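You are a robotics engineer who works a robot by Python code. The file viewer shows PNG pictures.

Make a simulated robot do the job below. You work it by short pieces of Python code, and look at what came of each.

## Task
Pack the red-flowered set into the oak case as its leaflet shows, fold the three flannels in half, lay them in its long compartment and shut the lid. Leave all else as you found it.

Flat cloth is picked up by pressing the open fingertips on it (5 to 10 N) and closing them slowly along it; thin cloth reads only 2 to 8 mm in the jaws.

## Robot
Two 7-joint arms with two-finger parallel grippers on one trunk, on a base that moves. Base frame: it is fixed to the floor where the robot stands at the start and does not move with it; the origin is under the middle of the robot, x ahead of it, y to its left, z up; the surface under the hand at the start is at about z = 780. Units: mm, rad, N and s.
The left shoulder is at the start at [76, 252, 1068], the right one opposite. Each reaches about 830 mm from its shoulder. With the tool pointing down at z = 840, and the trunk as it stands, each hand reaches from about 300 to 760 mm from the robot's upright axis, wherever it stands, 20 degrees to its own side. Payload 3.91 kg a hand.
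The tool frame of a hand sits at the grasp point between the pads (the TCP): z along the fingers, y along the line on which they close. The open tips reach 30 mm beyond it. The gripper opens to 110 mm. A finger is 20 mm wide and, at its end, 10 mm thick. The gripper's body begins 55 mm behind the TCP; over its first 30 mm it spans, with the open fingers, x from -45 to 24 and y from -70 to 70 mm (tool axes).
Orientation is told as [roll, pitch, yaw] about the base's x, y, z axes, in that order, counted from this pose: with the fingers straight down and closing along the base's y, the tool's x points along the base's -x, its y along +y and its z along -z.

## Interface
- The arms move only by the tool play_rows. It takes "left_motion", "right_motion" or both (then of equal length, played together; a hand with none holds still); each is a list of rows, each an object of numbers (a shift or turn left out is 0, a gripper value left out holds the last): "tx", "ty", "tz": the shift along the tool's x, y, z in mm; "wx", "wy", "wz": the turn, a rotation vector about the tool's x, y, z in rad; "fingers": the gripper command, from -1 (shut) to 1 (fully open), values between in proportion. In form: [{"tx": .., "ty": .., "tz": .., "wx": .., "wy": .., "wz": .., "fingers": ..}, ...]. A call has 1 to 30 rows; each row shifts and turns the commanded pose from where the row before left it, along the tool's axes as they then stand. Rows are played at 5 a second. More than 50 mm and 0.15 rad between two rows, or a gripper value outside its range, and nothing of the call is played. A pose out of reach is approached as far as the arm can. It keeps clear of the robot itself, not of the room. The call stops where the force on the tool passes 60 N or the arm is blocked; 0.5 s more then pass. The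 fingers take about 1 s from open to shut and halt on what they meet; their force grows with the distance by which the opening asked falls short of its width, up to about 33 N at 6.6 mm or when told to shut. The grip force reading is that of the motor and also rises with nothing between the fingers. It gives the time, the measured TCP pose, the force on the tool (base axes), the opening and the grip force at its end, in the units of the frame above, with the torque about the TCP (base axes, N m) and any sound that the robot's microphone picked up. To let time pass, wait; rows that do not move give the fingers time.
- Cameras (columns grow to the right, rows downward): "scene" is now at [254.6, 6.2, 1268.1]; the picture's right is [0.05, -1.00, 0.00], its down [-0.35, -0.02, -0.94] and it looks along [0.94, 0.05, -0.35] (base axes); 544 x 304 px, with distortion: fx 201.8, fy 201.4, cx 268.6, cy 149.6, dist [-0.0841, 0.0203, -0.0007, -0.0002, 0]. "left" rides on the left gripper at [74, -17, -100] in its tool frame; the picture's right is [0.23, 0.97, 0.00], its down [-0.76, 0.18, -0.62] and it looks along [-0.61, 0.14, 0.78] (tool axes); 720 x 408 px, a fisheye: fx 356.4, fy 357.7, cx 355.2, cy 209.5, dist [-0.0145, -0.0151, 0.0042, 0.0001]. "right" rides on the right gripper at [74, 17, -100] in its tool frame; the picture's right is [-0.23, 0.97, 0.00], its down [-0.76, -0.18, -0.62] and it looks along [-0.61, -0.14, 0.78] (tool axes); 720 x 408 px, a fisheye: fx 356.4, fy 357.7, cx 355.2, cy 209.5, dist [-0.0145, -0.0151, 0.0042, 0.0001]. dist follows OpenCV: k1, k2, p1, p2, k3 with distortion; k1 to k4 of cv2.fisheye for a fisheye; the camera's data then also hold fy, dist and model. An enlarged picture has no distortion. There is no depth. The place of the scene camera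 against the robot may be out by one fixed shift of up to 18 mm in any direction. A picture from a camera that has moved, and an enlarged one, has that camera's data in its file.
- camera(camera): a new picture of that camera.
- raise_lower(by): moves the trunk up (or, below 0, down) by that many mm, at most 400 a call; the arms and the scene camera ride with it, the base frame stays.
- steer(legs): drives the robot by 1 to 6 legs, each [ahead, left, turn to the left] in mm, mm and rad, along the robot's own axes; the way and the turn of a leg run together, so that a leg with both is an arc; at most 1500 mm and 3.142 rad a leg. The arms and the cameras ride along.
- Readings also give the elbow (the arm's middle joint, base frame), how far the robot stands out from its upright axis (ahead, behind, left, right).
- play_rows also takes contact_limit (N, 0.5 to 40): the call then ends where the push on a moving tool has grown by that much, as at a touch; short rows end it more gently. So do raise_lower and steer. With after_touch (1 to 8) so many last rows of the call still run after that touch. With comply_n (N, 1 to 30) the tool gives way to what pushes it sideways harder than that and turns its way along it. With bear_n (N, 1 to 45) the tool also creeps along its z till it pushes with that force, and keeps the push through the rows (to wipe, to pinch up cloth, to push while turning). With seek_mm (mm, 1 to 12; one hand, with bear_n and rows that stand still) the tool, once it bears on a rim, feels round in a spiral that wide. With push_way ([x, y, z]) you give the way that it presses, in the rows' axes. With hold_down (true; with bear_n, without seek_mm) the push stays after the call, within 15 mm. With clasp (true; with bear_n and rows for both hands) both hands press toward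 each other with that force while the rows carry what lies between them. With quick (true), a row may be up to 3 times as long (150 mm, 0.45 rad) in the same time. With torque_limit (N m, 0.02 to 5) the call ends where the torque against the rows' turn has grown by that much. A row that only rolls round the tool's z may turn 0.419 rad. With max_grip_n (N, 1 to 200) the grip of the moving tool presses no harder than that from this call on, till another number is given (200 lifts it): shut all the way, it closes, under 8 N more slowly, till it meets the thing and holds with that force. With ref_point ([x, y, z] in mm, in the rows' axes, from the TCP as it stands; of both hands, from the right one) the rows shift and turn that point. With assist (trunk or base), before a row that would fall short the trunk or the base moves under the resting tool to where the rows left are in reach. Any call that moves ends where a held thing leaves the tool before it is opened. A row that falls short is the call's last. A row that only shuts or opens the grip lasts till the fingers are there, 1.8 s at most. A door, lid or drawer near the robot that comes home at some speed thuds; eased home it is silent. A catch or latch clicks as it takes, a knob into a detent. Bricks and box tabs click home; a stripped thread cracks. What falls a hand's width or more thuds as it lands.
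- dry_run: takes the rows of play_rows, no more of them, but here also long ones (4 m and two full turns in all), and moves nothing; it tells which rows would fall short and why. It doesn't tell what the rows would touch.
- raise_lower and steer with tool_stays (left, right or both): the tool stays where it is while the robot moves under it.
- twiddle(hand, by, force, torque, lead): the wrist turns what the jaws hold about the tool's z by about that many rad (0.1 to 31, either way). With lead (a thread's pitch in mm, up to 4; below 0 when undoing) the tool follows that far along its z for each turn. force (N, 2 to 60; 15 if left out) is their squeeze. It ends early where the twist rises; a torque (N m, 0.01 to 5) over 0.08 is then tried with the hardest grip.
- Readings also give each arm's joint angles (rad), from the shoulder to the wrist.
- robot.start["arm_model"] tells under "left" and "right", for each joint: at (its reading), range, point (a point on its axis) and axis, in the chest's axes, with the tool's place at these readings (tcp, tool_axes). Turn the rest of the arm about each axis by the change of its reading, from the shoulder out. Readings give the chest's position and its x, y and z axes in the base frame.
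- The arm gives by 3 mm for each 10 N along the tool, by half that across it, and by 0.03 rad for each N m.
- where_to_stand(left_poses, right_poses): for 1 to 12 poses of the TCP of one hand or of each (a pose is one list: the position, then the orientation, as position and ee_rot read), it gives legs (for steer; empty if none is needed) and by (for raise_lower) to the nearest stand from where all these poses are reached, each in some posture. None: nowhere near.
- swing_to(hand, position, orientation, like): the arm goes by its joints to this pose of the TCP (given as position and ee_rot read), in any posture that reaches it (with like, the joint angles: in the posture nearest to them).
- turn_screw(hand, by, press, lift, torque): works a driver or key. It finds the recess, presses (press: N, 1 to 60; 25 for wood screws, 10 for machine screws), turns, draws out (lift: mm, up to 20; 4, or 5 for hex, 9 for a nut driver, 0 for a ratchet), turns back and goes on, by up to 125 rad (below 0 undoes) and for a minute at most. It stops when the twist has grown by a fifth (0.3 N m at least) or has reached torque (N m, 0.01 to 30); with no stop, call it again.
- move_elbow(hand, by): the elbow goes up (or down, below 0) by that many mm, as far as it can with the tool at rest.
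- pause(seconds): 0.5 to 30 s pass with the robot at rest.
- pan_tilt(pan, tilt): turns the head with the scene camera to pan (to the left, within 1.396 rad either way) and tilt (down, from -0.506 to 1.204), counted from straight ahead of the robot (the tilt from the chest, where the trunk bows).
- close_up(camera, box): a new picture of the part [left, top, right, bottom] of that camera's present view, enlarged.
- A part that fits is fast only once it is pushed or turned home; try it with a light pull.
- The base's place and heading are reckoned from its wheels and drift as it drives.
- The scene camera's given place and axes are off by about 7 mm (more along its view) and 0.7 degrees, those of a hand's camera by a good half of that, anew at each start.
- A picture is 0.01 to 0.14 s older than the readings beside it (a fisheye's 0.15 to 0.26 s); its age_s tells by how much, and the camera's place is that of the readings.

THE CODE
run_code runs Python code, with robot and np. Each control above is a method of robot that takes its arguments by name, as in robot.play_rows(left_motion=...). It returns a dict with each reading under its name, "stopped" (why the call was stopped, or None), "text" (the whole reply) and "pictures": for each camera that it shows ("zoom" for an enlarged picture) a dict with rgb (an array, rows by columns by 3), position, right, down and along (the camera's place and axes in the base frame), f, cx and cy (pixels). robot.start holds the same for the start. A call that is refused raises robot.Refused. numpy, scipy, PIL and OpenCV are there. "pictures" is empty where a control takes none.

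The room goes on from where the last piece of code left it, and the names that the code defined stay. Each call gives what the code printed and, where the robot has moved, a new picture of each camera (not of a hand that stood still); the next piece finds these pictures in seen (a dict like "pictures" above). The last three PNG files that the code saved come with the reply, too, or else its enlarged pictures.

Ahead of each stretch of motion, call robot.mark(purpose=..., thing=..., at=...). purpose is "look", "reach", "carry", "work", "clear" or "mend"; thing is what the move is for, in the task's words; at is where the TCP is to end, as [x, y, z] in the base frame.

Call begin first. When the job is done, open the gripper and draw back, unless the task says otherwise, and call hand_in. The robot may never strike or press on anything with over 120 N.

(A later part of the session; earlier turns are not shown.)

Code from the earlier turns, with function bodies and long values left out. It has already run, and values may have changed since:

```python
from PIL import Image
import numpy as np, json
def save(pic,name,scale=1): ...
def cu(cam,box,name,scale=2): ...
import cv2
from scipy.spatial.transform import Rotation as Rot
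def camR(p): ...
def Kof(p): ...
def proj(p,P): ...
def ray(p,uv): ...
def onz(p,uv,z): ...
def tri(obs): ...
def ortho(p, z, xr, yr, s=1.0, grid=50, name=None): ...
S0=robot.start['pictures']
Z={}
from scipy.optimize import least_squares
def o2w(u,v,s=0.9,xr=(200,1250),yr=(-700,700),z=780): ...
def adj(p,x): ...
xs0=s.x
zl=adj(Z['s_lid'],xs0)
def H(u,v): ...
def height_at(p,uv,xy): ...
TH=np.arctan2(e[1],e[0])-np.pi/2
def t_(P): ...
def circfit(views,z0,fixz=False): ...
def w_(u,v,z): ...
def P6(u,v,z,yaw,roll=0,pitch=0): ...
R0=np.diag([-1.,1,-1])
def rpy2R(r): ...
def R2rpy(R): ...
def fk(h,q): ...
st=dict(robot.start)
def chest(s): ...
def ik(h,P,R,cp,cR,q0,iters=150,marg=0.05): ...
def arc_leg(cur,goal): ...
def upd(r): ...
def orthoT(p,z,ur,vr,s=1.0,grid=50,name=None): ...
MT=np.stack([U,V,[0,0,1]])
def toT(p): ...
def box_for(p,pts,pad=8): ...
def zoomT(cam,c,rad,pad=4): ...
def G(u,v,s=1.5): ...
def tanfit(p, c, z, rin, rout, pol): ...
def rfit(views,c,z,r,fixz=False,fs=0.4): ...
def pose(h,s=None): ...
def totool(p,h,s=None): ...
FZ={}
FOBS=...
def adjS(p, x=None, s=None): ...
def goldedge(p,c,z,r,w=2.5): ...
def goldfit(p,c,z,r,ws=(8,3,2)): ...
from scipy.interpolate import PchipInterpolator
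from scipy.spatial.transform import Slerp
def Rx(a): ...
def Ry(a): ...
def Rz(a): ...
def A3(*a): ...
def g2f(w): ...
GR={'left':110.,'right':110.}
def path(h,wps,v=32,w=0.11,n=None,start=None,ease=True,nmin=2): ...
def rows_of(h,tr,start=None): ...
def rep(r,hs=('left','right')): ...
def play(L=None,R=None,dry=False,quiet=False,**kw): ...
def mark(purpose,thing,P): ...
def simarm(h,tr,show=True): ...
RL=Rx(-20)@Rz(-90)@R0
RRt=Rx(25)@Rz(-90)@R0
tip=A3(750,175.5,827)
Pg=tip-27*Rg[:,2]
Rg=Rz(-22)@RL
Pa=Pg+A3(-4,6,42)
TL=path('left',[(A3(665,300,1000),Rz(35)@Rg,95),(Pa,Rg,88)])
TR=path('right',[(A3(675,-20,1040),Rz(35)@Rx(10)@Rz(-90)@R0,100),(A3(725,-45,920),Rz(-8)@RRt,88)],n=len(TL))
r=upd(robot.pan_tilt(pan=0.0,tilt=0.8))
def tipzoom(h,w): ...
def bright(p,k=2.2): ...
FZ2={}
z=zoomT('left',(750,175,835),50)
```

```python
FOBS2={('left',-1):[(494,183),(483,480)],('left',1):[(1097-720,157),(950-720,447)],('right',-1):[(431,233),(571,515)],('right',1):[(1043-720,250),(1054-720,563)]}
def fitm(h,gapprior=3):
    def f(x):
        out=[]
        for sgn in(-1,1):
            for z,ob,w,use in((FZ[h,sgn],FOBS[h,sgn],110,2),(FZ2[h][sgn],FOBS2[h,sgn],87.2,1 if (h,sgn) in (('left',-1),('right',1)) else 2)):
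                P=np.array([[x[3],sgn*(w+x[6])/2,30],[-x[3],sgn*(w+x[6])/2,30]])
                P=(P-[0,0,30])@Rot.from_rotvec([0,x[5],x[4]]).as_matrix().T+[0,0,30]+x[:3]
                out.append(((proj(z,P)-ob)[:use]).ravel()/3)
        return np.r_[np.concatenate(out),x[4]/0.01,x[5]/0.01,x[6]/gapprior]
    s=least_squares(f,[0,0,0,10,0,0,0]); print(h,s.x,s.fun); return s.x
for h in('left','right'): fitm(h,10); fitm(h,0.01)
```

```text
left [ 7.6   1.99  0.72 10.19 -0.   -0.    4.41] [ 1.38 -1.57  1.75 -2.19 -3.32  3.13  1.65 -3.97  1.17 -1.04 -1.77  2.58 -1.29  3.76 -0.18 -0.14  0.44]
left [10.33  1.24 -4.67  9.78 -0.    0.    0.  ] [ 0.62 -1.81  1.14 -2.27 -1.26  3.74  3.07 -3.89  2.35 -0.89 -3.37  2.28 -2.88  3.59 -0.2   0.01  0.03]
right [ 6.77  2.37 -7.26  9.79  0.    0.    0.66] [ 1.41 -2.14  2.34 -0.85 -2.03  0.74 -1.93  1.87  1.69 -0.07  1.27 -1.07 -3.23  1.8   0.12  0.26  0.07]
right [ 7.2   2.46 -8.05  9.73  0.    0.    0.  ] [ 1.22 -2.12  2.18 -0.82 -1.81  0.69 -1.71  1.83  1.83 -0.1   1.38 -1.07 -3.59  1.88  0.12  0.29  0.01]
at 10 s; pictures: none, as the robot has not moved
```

```python
OFF={'left':A3(10,1.2,-4.6),'right':A3(7.2,2.3,-8.1)}
CT={'left':np.array([[0.23,0.97,0],[-0.76,0.18,-0.62],[-0.61,0.14,0.78]]).T,'right':np.array([[-0.23,0.97,0],[-0.76,-0.18,-0.62],[-0.61,-0.14,0.78]]).T}
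def fixh(p,h):
    if p.get('fixed'): return p
    q=dict(p); Rt=camR(p)@CT[h].T; q['position']=p['position']-Rt@OFF[h]; q['fixed']=True; return q
def camT(cam):
    p=toT(robot.camera(camera=cam)['pictures'][cam]); return adjS(p) if cam=='scene' else fixh(p,cam)
def zoomT(cam,c,rad,pad=4):
    p=camT(cam); c=np.array(c,float)
    pts=[c+[a*rad,b*rad,0] for a in(-1,1) for b in(-1,1)]
    z=toT(robot.close_up(camera=cam,box=box_for(p,pts,pad))['pictures']['zoom']); return adjS(z) if cam=='scene' else fixh(z,cam)
for k in list(Z):
    if k.startswith('L_'): Z[k]=fixh(Z[k],'left')
    if k.startswith('R_'): Z[k]=fixh(Z[k],'right')
def gold3(p,c,z,r,ws=(9,4,2)):
    # fit with known radius -> height
    x,m,n=goldfit(p,c,z,r,ws); d=p['position']-A3(x[0],x[1],z); P=p['position']-d*r/x[2]
    x,m,n=goldfit(p,P,P[2],r,(2,2)); d=p['position']-A3(x[0],x[1],x[3]); P=p['position']-d*r/x[2]
    return P,m,n
for k,c in dict(FL=(757,173),FR=(767,19),BL=(898,181),BR=(914,28)).items():
    for n in ('R_cupsF','L_cups','L_cupFL'):
        if n=='L_cupFL' and k!='FL' or n=='L_cups' and k=='BL': continue
        print(k,n,goldfit(Z[n],c,837,31.8)[0],goldfit(Z[n],c,793,61)[0])
zr=zoomT('right',(767,19,830),50)
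print('R near',goldfit(zr,(767,19),837,31.8),goldfit(zr,(767,19),793,61))
zb=zoomT('left',(897,180,830),50); print('L near BL',goldfit(zb,(897,180),837,31.8))
for p in (Z['L_case'],Z['R_case'],Z['L_case2'],Z['R_case2']):
    for c in ([(743,336),(743,446)] if p is Z['L_case'] or p is Z['R_case'] else [(743,555),(743,665)]):
        x=np.array([*c,31.5,798])
        for w in(7,2): x,e=rfit([(p,tanfit(p,x[:2],798,x[2]-w,x[2]+w,-1))],x[:2],798,x[2],True)
        print(x,e)
save(zr,'a.png')
```

```text
FL R_cupsF [757.81 173.87  31.74 837.  ] [757.12 174.42  61.03 793.  ]
FL L_cups [759.26 172.95  31.73 837.  ] [758.71 173.94  60.91 793.  ]
FL L_cupFL [756.38 171.21  32.05 837.  ] [756.34 172.61  60.94 793.  ]
FR R_cupsF [766.65  19.25  31.7  837.  ] [765.92  19.96  60.84 793.  ]
FR L_cups [768.84  19.39  31.64 837.  ] [768.34  20.21  60.92 793.  ]
BL R_cupsF [896.18 180.68  31.71 837.  ] [894.79 180.63  60.7  793.  ]
BR R_cupsF [913.23  28.22  31.45 837.  ] [911.93  28.98  60.73 793.  ]
BR L_cups [915.79  28.27  31.73 837.  ] [914.9   29.02  60.62 793.  ]
R near (array([767.65,  17.14,  31.74, 837.  ]), np.float64(0.11), 120) (array([768.03,  17.15,  60.73, 793.  ]), np.float64(0.21), 116)
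L near BL (array([897.68, 178.35,  32.34, 837.  ]), np.float64(0.22), 120)
[742.4  335.08  31.04 798.  ] 0.07
[742.73 443.05  31.06 798.  ] 0.08
[742.18 334.95  31.32 798.  ] 0.09
[742.99 444.75  31.42 798.  ] 0.1
[743.12 551.17  31.1  798.  ] 0.06
[743.47 659.46  31.21 798.  ] 0.07
[743.61 554.76  31.68 798.  ] 0.16
[744.59 665.97  31.83 798.  ] 0.22
at 10 s; pictures: a.png
```

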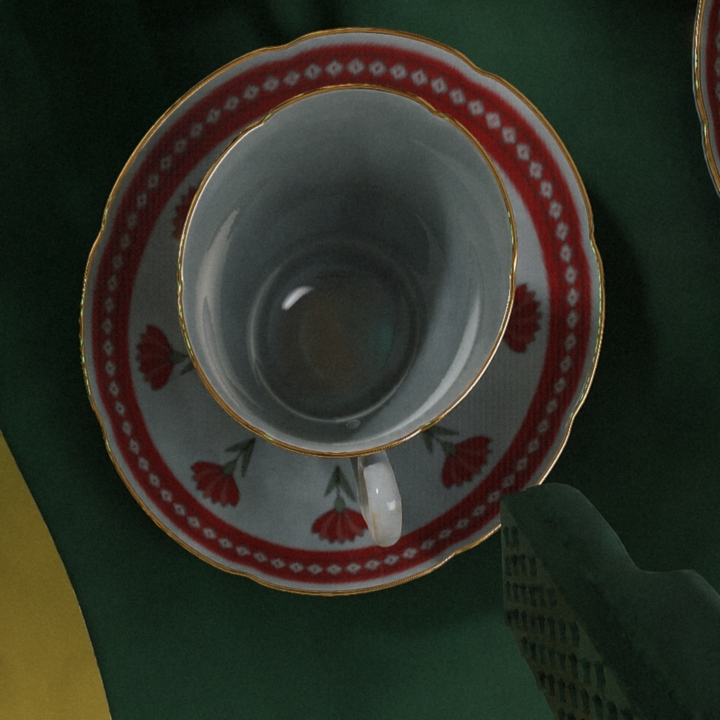

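```python
def grip(h,w,force=None,n=1,**kw):
    k=dict(kw)
    if force: k['max_grip_n']=force
    r=upd(robot.play_rows(**{h+'_motion':[{'fingers':g2f(w)}]+[{'tx':0.}]*(n-1)},**k)); GR[h]=w; rep(r,(h,)); return r
Rg=Rz(-22)@RL
cax=A3(756.4,171.8,832); Pg=cax-19*Rg[:,2]
mark('reach','front left cup',Pg)
r=play(L=path('left',[(Pg+A3(0,2,18),Rg),(Pg,Rg)],v=14))
r=grip('left',0,12)
if 55<st['left_gripper_width']<68:
    hov=A3(743,662,832+48)-19*RL[:,2]
    mark('carry','front left cup',hov)
    r=play(L=path('left',[(Pg+A3(0,0,22),Rg),(A3(750,235,908),Rz(6)@Rg),(A3(743,560,910),RL),(hov,RL)],v=34))
```

```text
t 11.7 stopped None {"left joints allow a turn about the tool's z of": [2.443, -3.491]}
  left [758.6 177.8 850.3] z [-0.13 -0.32 -0.94] y [ 0.93 -0.38 -0.  ] F [ 0.3 -0.5 -0.5] w 87.2 0.1 elb [ 707.  536. 1014.] q [ 1.96  0.22 -1.48  1.65  1.6  -1.33 -0.56]
t 14.0 stopped None {'left_mean force': [0.01, -0.55, -0.47], 'right_mean force': [0.43, 0.2, -0.18], "left joints allow a turn about the tool's z of": [2.443, -3.491]}
  left [758.5 177.8 850.3] z [-0.13 -0.32 -0.94] y [ 0.93 -0.38 -0.  ] F [ 0.1 -0.5 -0.5] w 62.4 9.9 elb [ 707.  536. 1014.] q [ 1.96  0.22 -1.48  1.66  1.59 -1.33 -0.56]
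t 18.4 stopped None {"left joints allow a turn about the tool's z of": [1.745, -4.189]}
  left [742.6 669.  897.6] z [ 0.   -0.34 -0.94] y [1. 0. 0.] F [ 0.3 -0.9 -1.2] w 62.4 10.0 elb [ 446.  819. 1060.] q [ 1.86  1.45 -1.25  1.84  1.87 -1.5  -1.19]
at 18 s; pictures: scene, left
```

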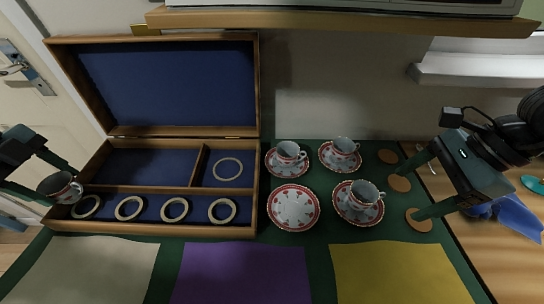

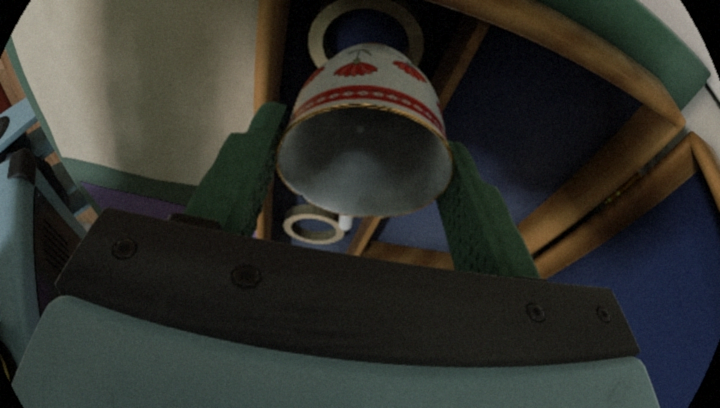

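```python
def ringfit(p,c,z,r=31.3,ws=(7,2.5,2)):
    x=np.array([c[0],c[1],r,z])
    for w in ws: x,e=rfit([(p,tanfit(p,x[:2],z,x[2]-w,x[2]+w,-1))],x[:2],z,x[2],True,fs=0.2)
    return x,e
def circ3(p,uv,c0,r):
    # free 3D circle with known radius: centre, normal
    D=ray(p,uv)
    def f(x):
        n=np.r_[x[3:5],1]; n/=np.linalg.norm(n); t=((x[:3]-p['position'])@n)/(D@n); X=p['position']+D*t[:,None]
        return np.linalg.norm(X-x[:3],axis=1)-r
    s=least_squares(f,[*c0,0,0],loss='cauchy',f_scale=0.3); return s.x[:3],np.degrees(s.x[3:5]),np.round(np.median(np.abs(s.fun)),2)
def overlay(p,circs,name=None,k=1.6):
    im=bright(p,k)
    for x in circs:
        an=np.linspace(0,2*np.pi,60); uv=proj(p,np.c_[x[0]+x[2]*np.cos(an),x[1]+x[2]*np.sin(an),np.full(60,x[3])])
        for u,v in uv:
            if abs(u)<5000 and abs(v)<5000: cv2.circle(im,(int(round(u)),int(round(v))),1,(0,255,0),-1)
    if name: Image.fromarray(im).save(name)
    return im
def heldcup(h):
    P,R=pose(h); c=P+19*R[:,2]+A3(0,0,5.5); z=zoomT(h,c,42)
    x,m,n=goldfit(z,c,c[2],31.8,(6,3,2)); e=goldedge(z,x[:2],c[2],x[2],2); C,t,m=circ3(z,e,c,31.8)
    print('held rim',C,'nominal',c,'tilt',t,m,len(e)); return C,t,z,x
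C,t,zc_,x=heldcup('left')
zr=zoomT('left',(743,662,798),45); xr,e=ringfit(zr,(743,662),798); print(xr,e)
Image.fromarray(np.hstack([overlay(zc_,[x]),overlay(zr,[xr])])).save('a.png')
```

```text
held rim [743.57 662.36 886.05] nominal [742.67 662.49 885.23] tilt [-0.12 -0.39] 0.09 120
[740.08 659.32  31.   798.  ] 0.1
at 18 s; pictures: a.png
```

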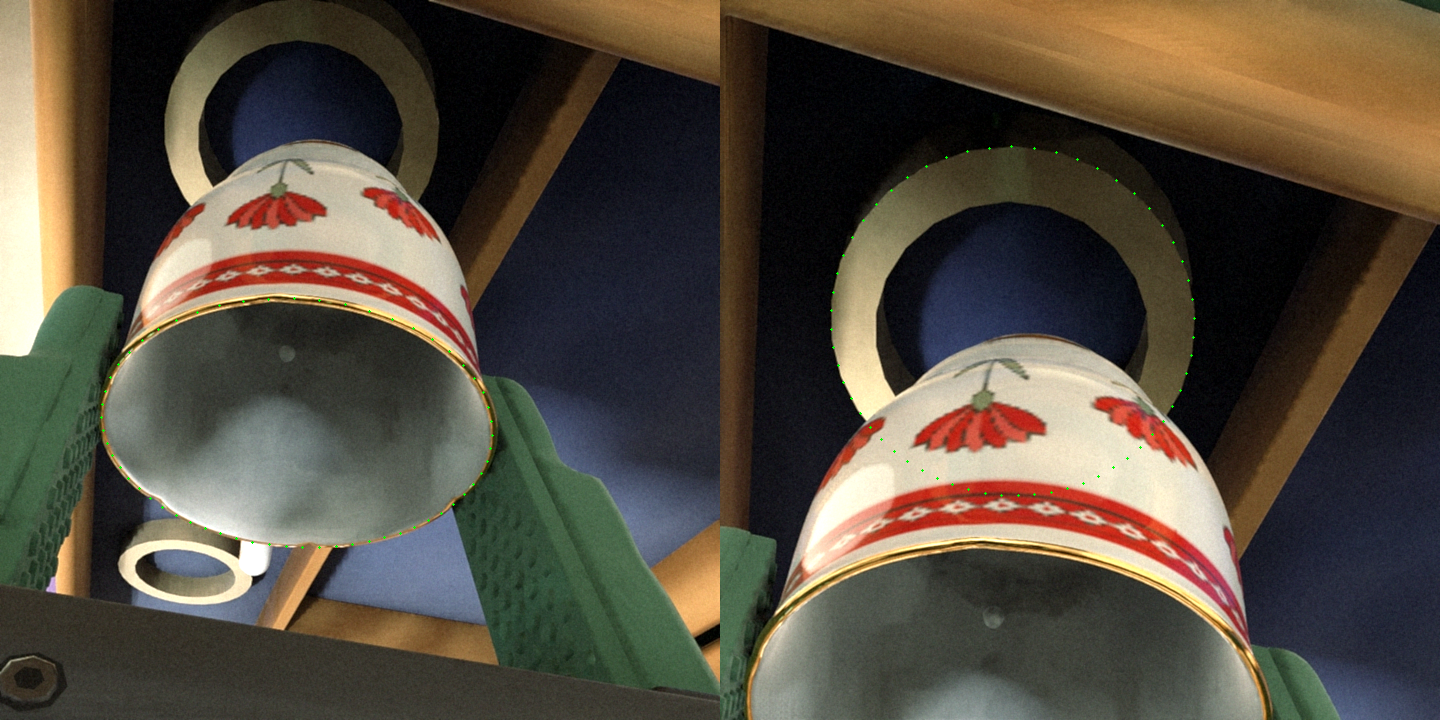

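```python
hp=onz(zc_,(257,572),878); print('handle',hp,np.degrees(np.arctan2(hp[1]-C[1],hp[0]-C[0])))
def down_touch(h,d,lim=3,step=2.5,**kw):
    P,R=pose(h); n=int(np.ceil(d/step)); tr=[(P-A3(0,0,d*(i+1)/n),R,GR[h]) for i in range(n)]
    return play(**{h[0].upper():tr},contact_limit=lim,**kw)
P,R=pose('left'); dP=A3(740.1-C[0],658.9-C[1],0)
mark('carry','front left cup',P+dP+A3(0,0,842-C[2]))
r=play(L=path('left',[(P+dP+A3(0,0,-18),R),(P+dP+A3(0,0,848-C[2]),R)],v=14))
r=down_touch('left',14); print(r['text'][-300:])
print('rim z',C[2]+pose('left')[0][2]-P[2])
```

```text
handle [748.33 604.07 878.  ] -85.331032326145
t 19.5 stopped None {"left joints allow a turn about the tool's z of": [1.745, -4.189]}
  left [739.1 665.2 858.9] z [ 0.   -0.34 -0.94] y [1. 0. 0.] F [ 0.2 -0.8 -0.8] w 62.4 9.8 elb [ 444.  819. 1054.] q [ 1.78  1.45 -1.29  1.86  1.84 -1.4  -1.21]
t 20.6 stopped stopped in row 3 (left hand): the force on the tool changed by as much as was asked; the commanded pose now lies on the row's line, as far along as the tool got {"left joints allow a turn about the tool's z of": [1.745, -4.189], 'stopped in row 3 (left hand)': "the force on the tool changed by as much as was asked; the commanded pose now lies on the row's line, as far along as the tool got"}
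  left [739.5 664.5 856.8] z [ 0.   -0.34 -0.94] y [1. 0. 0.] F [ 0.1 -0.9 -0.3] w 62.4 9.4 elb [ 444.  819. 1053.] q [ 1.77  1.45 -1.29  1.86  1.84 -1.39 -1.21]
.0, 64.1, 1079.3]
chest axes: [[0.7737, -0.3505, -0.5277], [0.4127, 0.9109, 0.0], [0.4807, -0.2178, 0.8494]]
head pan, tilt: [0.002, 0.799]
stopped in row 3 (left hand): the force on the tool changed by as much as was asked; the commanded pose now lies on the row's line, as far along as the tool got
rim z 845.2540337875192
at 21 s; pictures: scene, left
```

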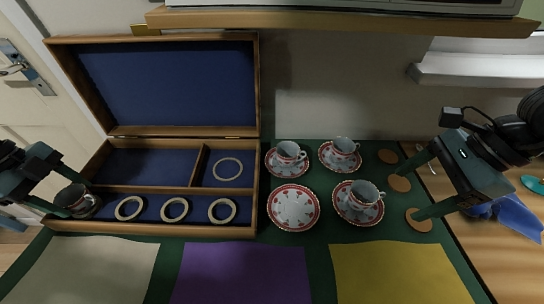

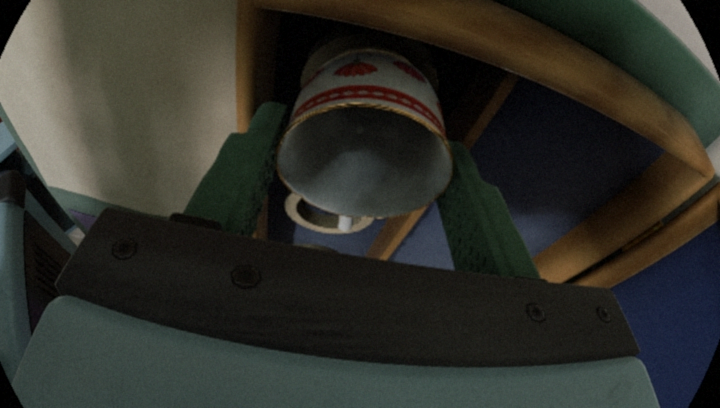

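```python
C2,t,zc_,x=heldcup('left')
zr=zoomT('left',(740,659,805),45)
zs=zoomT('scene',(740,659,815),55)
Image.fromarray(overlay(zr,[(740.1,659.3,31,798),(740.1,659.3,23.2,798)],k=3)).save('a.png'); Image.fromarray(bright(zs,2)).resize((1088,614),Image.LANCZOS).save('b.png')
```

```text
held rim [740.17 657.98 845.33] nominal [739.54 658.08 844.43] tilt [-0.33  0.14] 0.1 120
at 21 s; pictures: a.png, b.png
```

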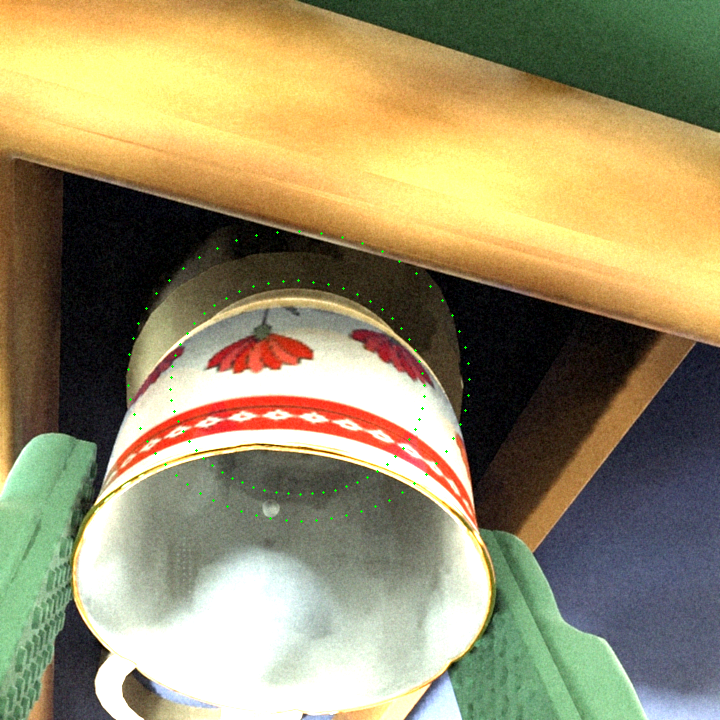

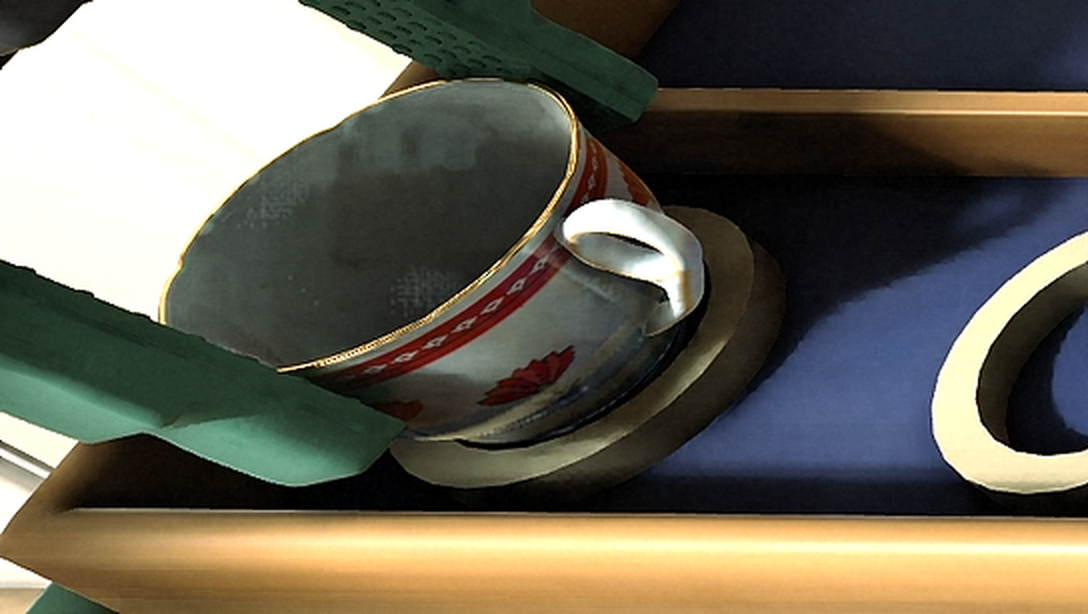

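```python
zs=toT(cu('scene',[390,10,544,110],'a.png')); zs=adjS(zs); Z['sill1']=zs
sc0=toT(adj(S0['scene'],xs0))
Image.fromarray(np.array(S0['scene']['rgb'])[100:200,420:544]).resize((992,800),Image.LANCZOS).save('b.png')
# right hand reach for the three remaining rings and two back cups
RRt=Rx(28)@Rz(-90)@R0
tr=[(A3(*c)-19*RRt[:,2],RRt,88) for c in [(767,17,832),(741,400,880),(741,551,880),(741,551,840),(741,443,840),(800,100,880),(914,-40,845),(914,27,832),(898,178,832),(898,178,850)]]
for (p,_,_),(q,e,er,pts) in zip(tr,simarm('right',tr,False)): print(p.round(),round(e,1),q,'elb',pts[3].round(),'wr',pts[5].round())
```

```text
[767.   8. 849.] 0.0 [ 2.22  1.12 -1.85  2.02 -1.27  1.01 -0.8 ] elb [ 556. -298. 1077.] wr [ 767.  -81. 1017.]
[741. 391. 897.] 0.1 [ 2.28  0.06 -1.75  1.67 -1.44  0.9   0.02] elb [ 715.   -1. 1116.] wr [ 741.  302. 1065.]
[741. 542. 897.] 19.4 [ 2.05 -0.35 -1.49  1.11 -1.66  1.13 -0.07] elb [ 685.  133. 1089.] wr [ 746.  434. 1062.]
[741. 542. 857.] 21.9 [ 1.9  -0.35 -1.44  1.11 -1.82  1.16 -0.1 ] elb [ 684.  133. 1047.] wr [ 749.  434. 1022.]
[741. 434. 857.] 0.0 [ 1.89 -0.06 -1.44  1.51 -1.81  1.21 -0.02] elb [705.  40. 993.] wr [ 741.  345. 1025.]
[800.  91. 897.] 0.2 [ 1.87  0.86 -1.25  1.92 -1.44  1.32 -0.55] elb [ 619. -244. 1017.] wr [ 800.    2. 1065.]
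[914. -49. 862.] 0.0 [ 1.85  0.84 -1.23  1.3  -1.34  1.44 -1.15] elb [ 623. -239. 1013.] wr [ 914. -138. 1030.]
[914.  18. 849.] 0.1 [ 1.84  0.75 -1.26  1.36 -1.39  1.37 -1.02] elb [ 641. -215. 1004.] wr [ 914.  -71. 1017.]
[898. 169. 849.] 0.0 [ 1.87  0.49 -1.33  1.42 -1.5   1.27 -0.71] elb [ 684. -142.  998.] wr [ 898.   80. 1017.]
[898. 169. 867.] 0.0 [ 1.9   0.5  -1.32  1.43 -1.48  1.3  -0.69] elb [ 686. -142. 1007.] wr [ 898.   80. 1035.]
at 21 s; pictures: a.png, b.png
```

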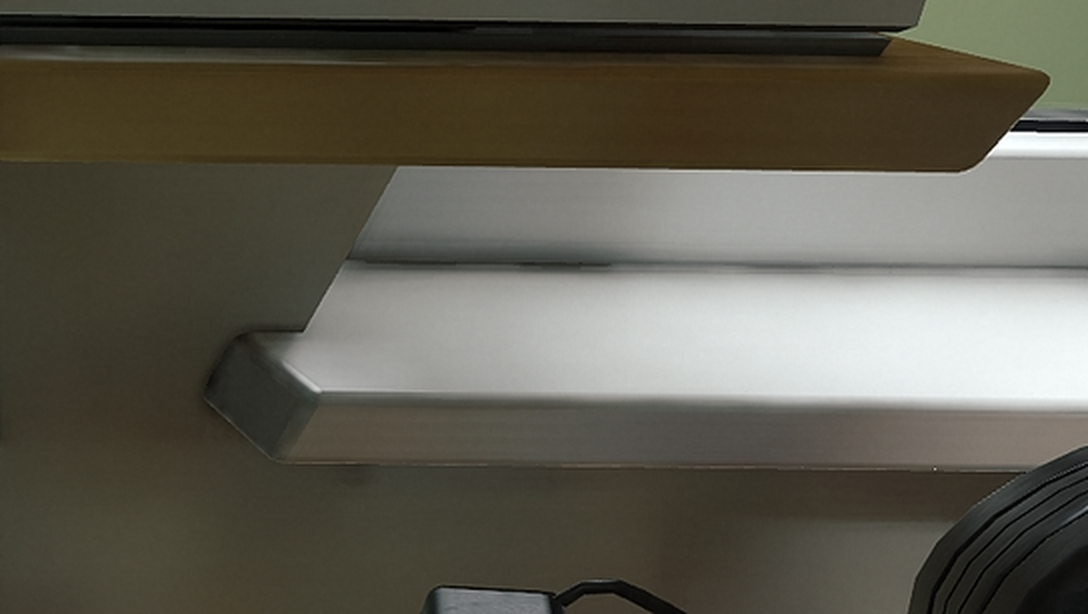

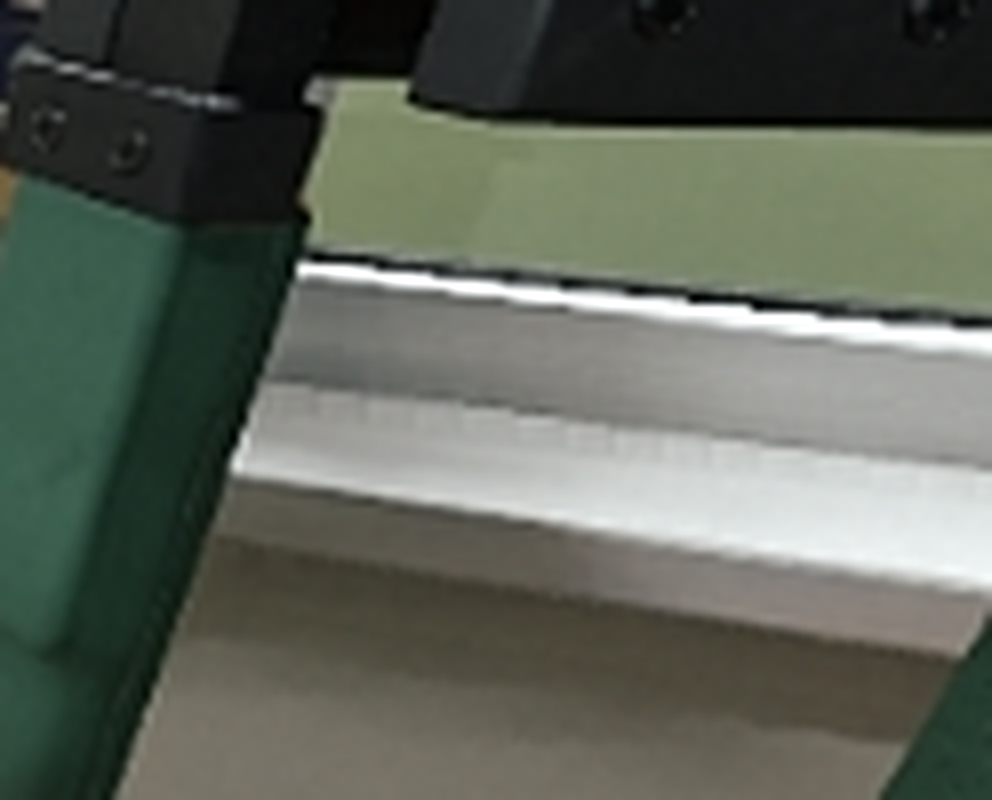

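```python
def line_uz(obs):
    A=[];b=[]
    for p,uv in obs:
        d=ray(p,uv)[0]; n=np.array([d[2],-d[0]]); n/=np.linalg.norm(n); A.append(n); b.append(n@p['position'][[0,2]])
    return np.linalg.lstsq(np.array(A),np.array(b),rcond=None)[0]
def B(u,v): return (420+(u+.5)/8-.5,100+(v+.5)/8-.5)
def on_u(p,uv,u): d=ray(p,uv)[0]; return p['position']+d*(u-p['position'][0])/d[0]
top=line_uz([(sc0,B(300,486)),(zs,H(400,396))]); bot=line_uz([(sc0,B(300,548)),(zs,H(400,463))]); print(top,bot)
print(on_u(zs,H(322,392),top[0]),onz(zs,H(243,333),top[1]))
print('shelf',line_uz([(toT(zl),H(1000,160)),(zs,H(300,161))]), line_uz([(toT(zl),H(1000,117)),(zs,H(300,62))]))
tr=[(A3(*c)-19*RL[:,2],RL,88) for c in [(741,657,880),(760,300,890),(767,60,880),(767,17,832),(741,551,840)]]
for (p,_,_),(q,e,er,pts) in zip(tr,simarm('left',tr,False)): print(p.round(),round(e,1),q,'elb',pts[3].round(),'wr',pts[5].round())
```

```text
[ 928.63 1032.59] [ 913.52 1013.72]
[ 928.63 -105.35 1034.06] [ 985.73 -106.09 1032.59]
shelf [ 769.74 1152.75] [ 732.27 1176.61]
[741. 663. 898.] 0.0 [ 1.84  1.45 -1.23  1.86  1.87 -1.49 -1.18] elb [ 446.  819. 1059.] wr [ 741.  729. 1076.]
[760. 306. 908.] 0.0 [ 1.96  0.61 -1.32  1.99  1.58 -1.42 -0.21] elb [ 666.  660. 1029.] wr [ 760.  372. 1086.]
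[767.  66. 898.] 0.1 [ 2.01 -0.1  -1.41  1.4   1.46 -1.37 -0.1 ] elb [ 707.  432. 1036.] wr [ 767.  132. 1076.]
[767.  23. 850.] 0.1 [ 1.95 -0.23 -1.48  1.21  1.41 -1.29 -0.15] elb [ 693.  388. 1015.] wr [ 767.   89. 1028.]
[741. 557. 858.] 0.0 [ 1.85  1.3  -1.36  2.05  1.75 -1.33 -0.87] elb [ 492.  805. 1043.] wr [ 741.  623. 1036.]
at 21 s; pictures: none, as the robot has not moved
```

```python
def rawzoom(c,rad):
    p=camT('scene'); c=np.array(c,float); pts=[c+[a*rad,b*rad,0] for a in(-1,1) for b in(-1,1)]
    return toT(robot.close_up(camera='scene',box=box_for(p,pts,2))['pictures']['zoom'])
CIR={'cFR':(767.5,18.5,31.8,837.3),'cBL':(897,179.5,31.8,837.3),'cBR':(914.5,28.2,31.8,837.3),'sFL':(757,173.5,60.8,793),'sFR':(767.5,19,60.8,793),'sBL':(895.5,179.5,60.8,793),'sBR':(913.3,29,60.8,793),
     'r4':(742.3,335,31.3,795.5),'r3':(742.6,443.5,31.3,795.5),'r2':(742.3,552,31.3,795.5)}
st0=dict(robot.start)
obs=[]
def addobs(raw,s,stand,k):
    p=adjS(raw,xs0,s); c=CIR[k]
    if k[0]=='r':
        x,e=ringfit(p,c[:2],c[3],31.3,(9,4,2)); uv=tanfit(p,x[:2],c[3],x[2]-1.5,x[2]+1.5,-1)
    else:
        x,e,n=goldfit(p,c[:2],c[3],c[2],(10,5,2.5)); uv=goldedge(p,x[:2],c[3],x[2],2)
    print(stand,k,x,e,len(uv))
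    if e<0.45 and abs(x[2]-c[2])<1.5: obs.append((raw,s,stand,k,uv))
stn=dict(st)
for k,c in CIR.items():
    addobs(rawzoom((c[0],c[1],c[3]),c[2]+12),stn,1,k)
    addobs(toT(Z['s_case'] if k[0]=='r' else Z['s_cups']),st0,0,k)
def camfix(raw,s,stand,x):
    q=adjS(raw,x[:6],s)
    if stand==0:
        Rr=Rz(np.degrees(x[8])); q['position']=Rr@(q['position']-A3(700,200,0))+A3(700+x[6],200+x[7],x[9])
        for k in('right','down','along'): q[k]=Rr@q[k]
    return q
def f(x):
    out=[]
    for raw,s,stand,k,uv in obs:
        c=CIR[k]; e=np.linalg.norm(onz(camfix(raw,s,stand,x),uv,c[3])[:,:2]-c[:2],axis=1)-c[2]; out.append(e*3/np.sqrt(len(e)))
    return np.r_[np.concatenate(out),x[:3]/15,x[3:6]/0.012,x[6:8]/6,x[8]/0.005,x[9]/2]
s=least_squares(f,np.r_[xs0,0,0,0,0],loss='soft_l1'); xx=s.x; print(xx[:3],np.degrees(xx[3:6]),xx[6:8],np.degrees(xx[8]),xx[9],s.cost)
```

```text
1 cFR [757.14  19.18  31.96 837.3 ] 0.12 120
0 cFR [760.11  17.98  33.51 837.3 ] 0.6 85
1 cBL [887.68 182.43  31.7  837.3 ] 0.17 120
0 cBL [887.7  182.12  34.55 837.3 ] 0.46 50
1 cBR [903.94  28.84  31.75 837.3 ] 0.15 120
0 cBR [902.52  29.05  31.76 837.3 ] 0.39 65
1 sFL [747.5  175.92  61.23 793.  ] 0.27 120
0 sFL [747.58 171.46  58.03 793.  ] 0.98 92
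1 sFR [767.37  20.04  59.51 793.  ] 1.19 56
0 sFR [754.1   19.99  54.96 793.  ] 0.61 97
1 sBL [886.9  182.64  61.21 793.  ] 0.26 95
0 sBL [885.55 180.76  55.28 793.  ] 0.86 73
1 sBR [903.34  29.32  61.   793.  ] 0.26 92
0 sBR [899.84  28.54  54.68 793.  ] 0.71 87
1 r4 [733.29 339.14  31.57 795.5 ] 0.08 72
0 r4 [733.22 337.5   31.58 795.5 ] 0.17 55
1 r3 [734.65 449.83  31.64 795.5 ] 0.14 72
0 r3 [733.5  447.86  31.37 795.5 ] 0.35 55
1 r2 [735.8  561.04  31.76 795.5 ] 0.08 72
0 r2 [733.86 558.41  31.64 795.5 ] 0.37 57
[-10.42  -7.29  -7.24] [-0.34  0.74 -0.1 ] [ 0.55 -2.22] 0.007079605956570064 -1.5260161634482083 25.299602624656863
at 21 s; pictures: 099_zoom.png, 101_zoom.png, 103_zoom.png
```

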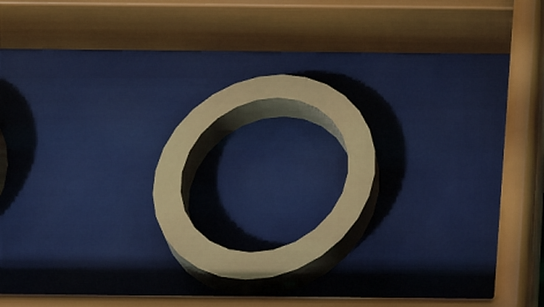

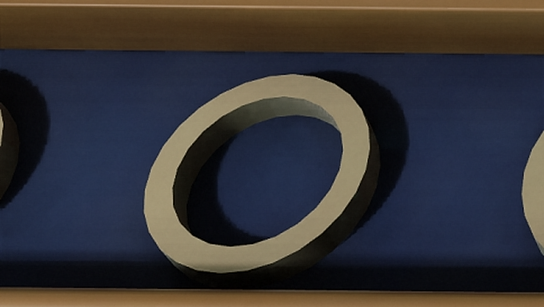

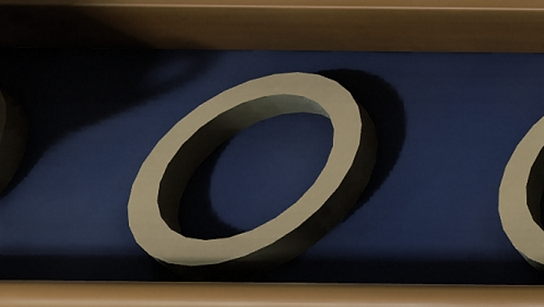

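```python
xs_old=xs0.copy(); xs0=xx[:6].copy()
def unadj(p,x,s):
    q=dict(p); R=camR(p)@Rot.from_rotvec(x[3:6]).as_matrix().T; q['right'],q['down'],q['along']=R.T
    q['position']=p['position']-Rot.from_euler('z',s['robot x, y, heading'][2]-TH).apply(x[:3]); return q
c0=lambda p: camfix(toT(p),st0,0,xx)
s0l=c0(Z['s_lid']); s0s=c0(Z['s_shelf']); s0=c0(S0['scene']); s1l=adjS(Z['s_shelf2']); zs=adjS(unadj(Z['sill1'],xs_old,stn))
for n,x,y in [('shelf top',(497,80),(451,233)),('shelf bot',(497,111),(464,296)),('tab TL',(431,108),(369,226)),('tab BL',(429,140),(381,276)),('lid inner TR',(795,199),(945,315))]:
    print(n,tri([(s0l,H(*x)),(s1l,H(*y))]))
print('shelf right',tri([(s0s,H(973,238)),(zs,H(1050,75))]))
def line3(pa,ua,pb,ub):
    d=ray(pa,ua); n=np.cross(d[0],d[1]); D=ray(pb,ub); t=((pa['position']-pb['position'])@n)/(D@n); return pb['position']+D*t[:,None]
print('shelf bottom edge',line3(s0s,[H(150,190),H(770,249)],zs,[H(5,161),H(950,172)]))
print('sill top',line3(s0,[B(245,478),B(970,590)],zs,[H(322,392),H(1080,408)]))
print('sill bot',line3(s0,[B(230,540),B(940,652)],zs,[H(280,463),H(1000,470)]))
```

```text
shelf top (array([ 813.05,  386.83, 1159.56]), array([0.2, 0.2]))
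shelf bot (array([ 801.52,  381.11, 1146.22]), array([0.1, 0.1]))
tab TL (array([1004.49,  530.8 , 1104.13]), array([0.3, 0.3]))
tab BL (array([ 998.28,  528.63, 1082.82]), array([0.7, 0.7]))
lid inner TR (array([ 966.93,  265.1 , 1079.89]), array([1., 1.]))
shelf right (array([ 796.75,  -93.24, 1161.89]), array([0.1, 0.1]))
shelf bottom edge [[ 753.42  129.9  1155.56]
 [ 752.89  -36.88 1155.81]]
sill top [[ 939.62 -105.31 1033.29]
 [ 933.24 -383.68 1033.26]]
sill bot [[ 925.39  -93.95 1012.33]
 [ 919.75 -359.02 1015.48]]
at 21 s; pictures: none, as the robot has not moved
```

```python
def dry(h,poses):
    tr=[(np.array(p,float),R,GR[h]) for p,R in poses]
    r=robot.dry_run(**{h+'_motion':rows_of(h,tr)}); print('DRY',r['text']); return r
for lam in (30,38):
    Rp=Rx(lam)@Rz(-90)@R0; Rg=Rz(-8)@Rp
    ps=[(A3(767.6,17.5,832)-19*Rg[:,2],Rg),(A3(750,100,910),Rg),(A3(742,300,910),Rp),(A3(742,551,890)-19*Rp[:,2],Rp),(A3(742,551,836)-19*Rp[:,2],Rp)]
    dry('right',ps)
    for (p,_),(q,e,er,pts) in zip(ps,simarm('right',[(p,R,0) for p,R in ps],False)): print(p.round(),round(e,1),q,'elb',pts[3].round(),'wr',pts[5].round())
```

```text
DRY right hand would fall short: row 4, 5 (row 4: the arm would meet the robot's body; short by 48.0 mm and 0.0 rad; no clear posture reaches the last pose from here; it does with the base 71.0 mm ahead and 71.0 to the left; it does with the tool turned by [0.471, -0.227, 0.0] rad about the base axes; with assist the robot looks for a place from which the rows are in reach)
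[766.   8. 848.] 0.0 [ 2.22  1.16 -1.86  2.06 -1.32  0.94 -0.65] elb [ 545. -305. 1075.] wr [ 753.  -86. 1013.]
[750. 100. 910.] 0.0 [ 2.33  0.96 -1.8   2.17 -1.36  0.95 -0.29] elb [ 597. -267. 1106.] wr [ 737.    6. 1075.]
[742. 300. 910.] 0.0 [ 2.31  0.35 -1.75  1.91 -1.43  0.88 -0.04] elb [ 703.  -98. 1122.] wr [ 742.  205. 1075.]
[742. 542. 906.] 9.3 [ 2.18 -0.35 -1.63  1.12 -1.45  0.99 -0.09] elb [ 685.  133. 1057.] wr [ 743.  436. 1070.]
[742. 542. 852.] 12.6 [ 1.92 -0.35 -1.49  1.1  -1.77  1.09 -0.11] elb [ 684.  133. 1042.] wr [ 745.  434. 1015.]
DRY right hand would fall short: row 4, 5 (row 4: the arm would meet the robot's body; short by 24.0 mm and 0.0 rad; no clear posture reaches the last pose from here; it does with the base 100.0 mm ahead and 0.0 to the left; it does with the tool turned by [0.227, 0.052, 0.122] rad about the base axes; with assist the robot looks for a place from which the rows are in reach)
[766.   6. 847.] 0.1 [ 2.17  1.22 -1.85  2.05 -1.19  0.84 -0.82] elb [ 528. -314. 1066.] wr [ 750. -110.  997.]
[750. 100. 910.] 0.0 [ 2.3   1.03 -1.81  2.18 -1.31  0.82 -0.39] elb [ 580. -281. 1096.] wr [ 734.  -16. 1060.]
[742. 300. 910.] 0.0 [ 2.29  0.42 -1.78  1.96 -1.44  0.72 -0.07] elb [ 698. -117. 1115.] wr [ 742.  183. 1060.]
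[742. 539. 905.] 0.0 [ 2.2  -0.31 -1.71  1.19 -1.38  0.79 -0.1 ] elb [ 690.  120. 1089.] wr [ 742.  422. 1055.]
[742. 539. 851.] 0.1 [ 2.11 -0.32 -1.78  1.17 -1.43  0.71 -0.11] elb [ 689.  124. 1059.] wr [ 742.  422. 1001.]
at 21 s; pictures: scene
```

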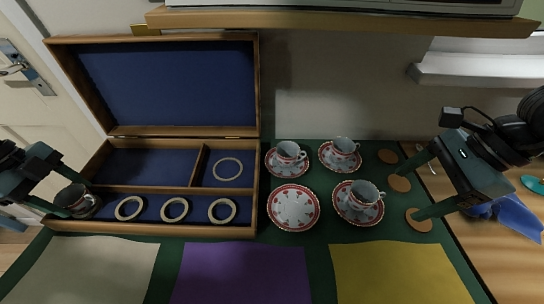

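```python
for lam in (20,32):
    Rp=Rx(-lam)@Rz(-90)@R0; Rg=Rz(-8)@Rp
    ps=[(A3(741,664,900),RL),(A3(750,300,900),Rg),(A3(767.6,17.5,870)-19*Rg[:,2],Rg),(A3(767.6,17.5,832)-19*Rg[:,2],Rg),(A3(760,30,900),Rg)]
    dry('left',ps)
Rp=Rx(28)@Rz(-90)@R0; Rg=Rz(-25)@Rp
ps=[(A3(914,28,832)-19*Rg[:,2],Rg),(A3(780,40,880),Rg),(A3(742,300,910),Rg),(A3(742,443,890)-19*Rg[:,2],Rg),(A3(742,443,836)-19*Rg[:,2],Rg),(A3(897,179,832)-19*Rg[:,2],Rg)]
dry('right',ps);
```

```text
DRY every row is in reach
DRY every row is in reach
DRY every row is in reach
at 21 s; pictures: scene
```

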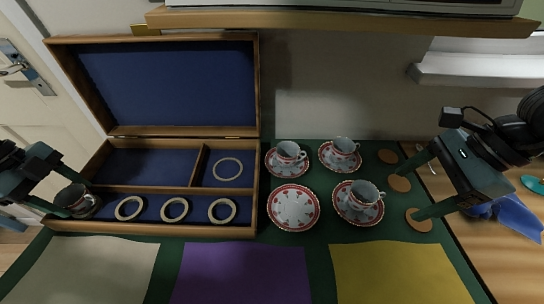

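```python
P,R=pose('left')
mark('clear','front left cup',P+A3(0,0,45))
r=grip('left',74,n=2)
Rg=Rz(-8)@RL; Pg=A3(766.5,17,832)-19*Rg[:,2]; Pa=Pg+A3(0,6,36)
TL=path('left',[(P+A3(0,0,32),R,74),(A3(742,560,905),R,84),(A3(755,150,900),Rg,88),(Pa,Rg,88)],v=36)
RB=Rz(-25)@Rx(28)@Rz(-90)@R0
TR=path('right',[(A3(805,-110,895),RB,88)],n=14)
mark('reach','front right cup',Pa)
r=play(TL,TR)
z=zoomT('left',(767,18,835),48); print(gold3(z,(767,18),837.5,31.8)); save(z,'a.png')
```

```text
t 21.4 stopped None {'left_mean force': [2.15, -2.16, -0.21], 'right_mean force': [-0.27, -0.06, -0.51], "left joints allow a turn about the tool's z of": [1.745, -4.189]}
  left [741.  664.4 857.2] z [ 0.01 -0.34 -0.94] y [1.   0.   0.01] F [ 3.9 -1.2  0. ] w 73.6 0.0 elb [ 445.  820. 1053.] q [ 1.77  1.45 -1.28  1.86  1.83 -1.38 -1.21]
t 26.5 stopped None {"left joints allow a turn about the tool's z of": [2.618, -3.316], "right joints allow a turn about the tool's z of": [3.665, -2.269]}
  left [763.3  29.7 887.2] z [-0.05 -0.34 -0.94] y [ 0.99 -0.14 -0.01] F [ 0.2 -0.4 -0.7] w 87.2 0.0 elb [ 697.  392. 1035.] q [ 2.01 -0.22 -1.43  1.22  1.51 -1.35 -0.3 ]
  right [ 804.5 -110.3  895.5] z [ 0.2   0.43 -0.88] y [ 0.91 -0.42 -0.  ] F [-0.1  0.   0.4] w 87.2 0.1 elb [ 491. -328. 1079.] q [ 2.29  1.34 -1.77  1.9  -1.26  1.12 -0.65]
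(array([768.45,  12.97, 838.06]), np.float64(0.12), 120)
at 27 s; pictures: scene, right, left, a.png
```

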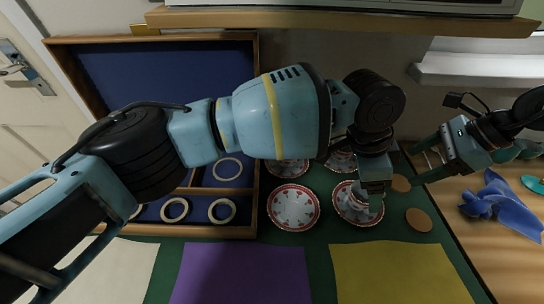

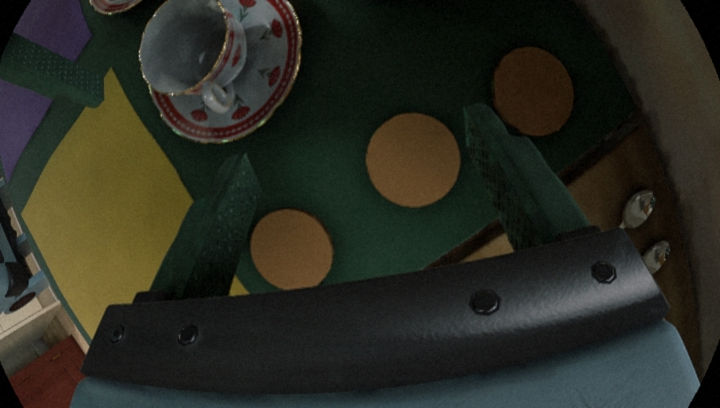

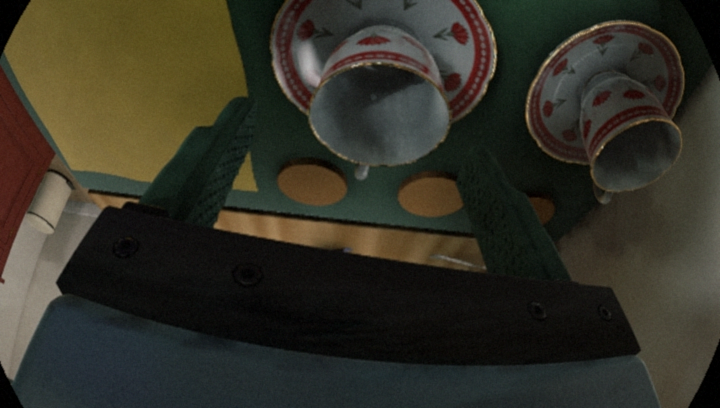

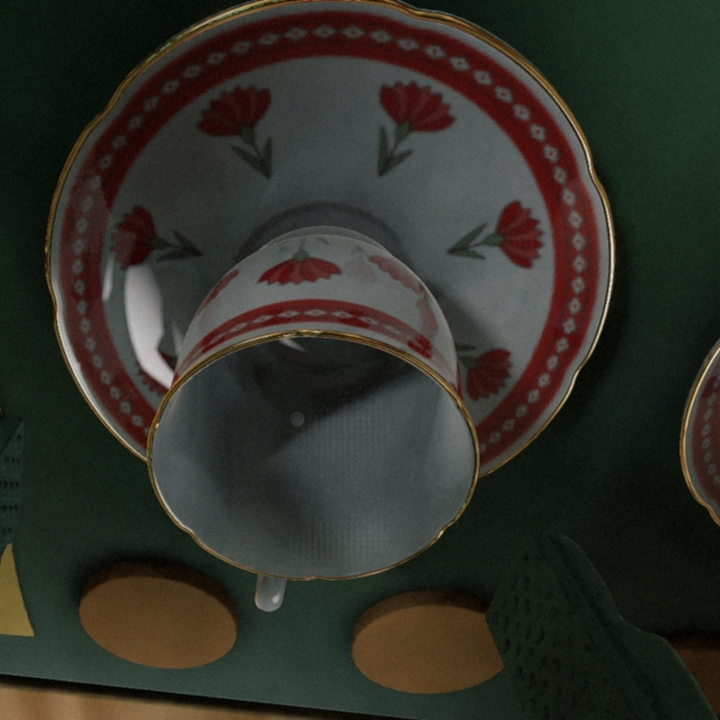

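```python
hp=onz(z,(269,608),828); print('handle',np.degrees(np.arctan2(hp[1]-12.97,hp[0]-768.45)))
Rg=Rz(-8)@RL
cax=A3(768.0,13.0,835); Pg=cax-19*Rg[:,2]
mark('reach','front right cup',Pg)
r=play(L=path('left',[(Pg+A3(0,2,15),Rg),(Pg,Rg)],v=14),quiet=True)
r=grip('left',0,12)
if 55<st['left_gripper_width']<68:
    hov=A3(740,549,835+48)-19*RL[:,2]
    mark('carry','front right cup',hov)
    r=play(L=path('left',[(Pg+A3(0,0,24),Rg),(A3(750,130,900),Rg),(A3(742,260,912),RL),(A3(740,490,910),RL),(hov,RL)],v=34))
    C,t,zc_,x=heldcup('left')
    zr=zoomT('left',(741,550,796),45); xr,e=ringfit(zr,(741,550),795); print(xr,e)
    Image.fromarray(np.hstack([overlay(zc_,[x]),overlay(zr,[xr])])).save('a.png')
```

```text
handle -93.71245284049857
t 30.1 stopped None {'left_mean force': [0.0, -0.63, -0.5], 'right_mean force': [-0.15, 0.2, 0.13], "left joints allow a turn about the tool's z of": [2.618, -3.316]}
  left [769.7  19.3 853.5] z [-0.05 -0.34 -0.94] y [ 0.99 -0.14  0.  ] F [ 0.  -0.5 -0.4] w 62.4 9.4 elb [ 691.  379. 1017.] q [ 1.95 -0.26 -1.46  1.14  1.47 -1.31 -0.35]
t 34.7 stopped None {"left joints allow a turn about the tool's z of": [2.094, -3.84]}
  left [737.9 555.3 901.7] z [-0.   -0.34 -0.94] y [ 1.  0. -0.] F [ 0.4 -0.7 -0.9] w 62.4 8.8 elb [ 494.  805. 1046.] q [ 1.86  1.3  -1.23  2.07  1.8  -1.45 -0.82]
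held rim [738.88 554.18 886.84] nominal [737.9  548.83 889.33] tilt [-0.09 -0.38] 0.11 120
[739.97 548.92  31.54 795.  ] 0.07
at 35 s; pictures: scene, left, a.png
```

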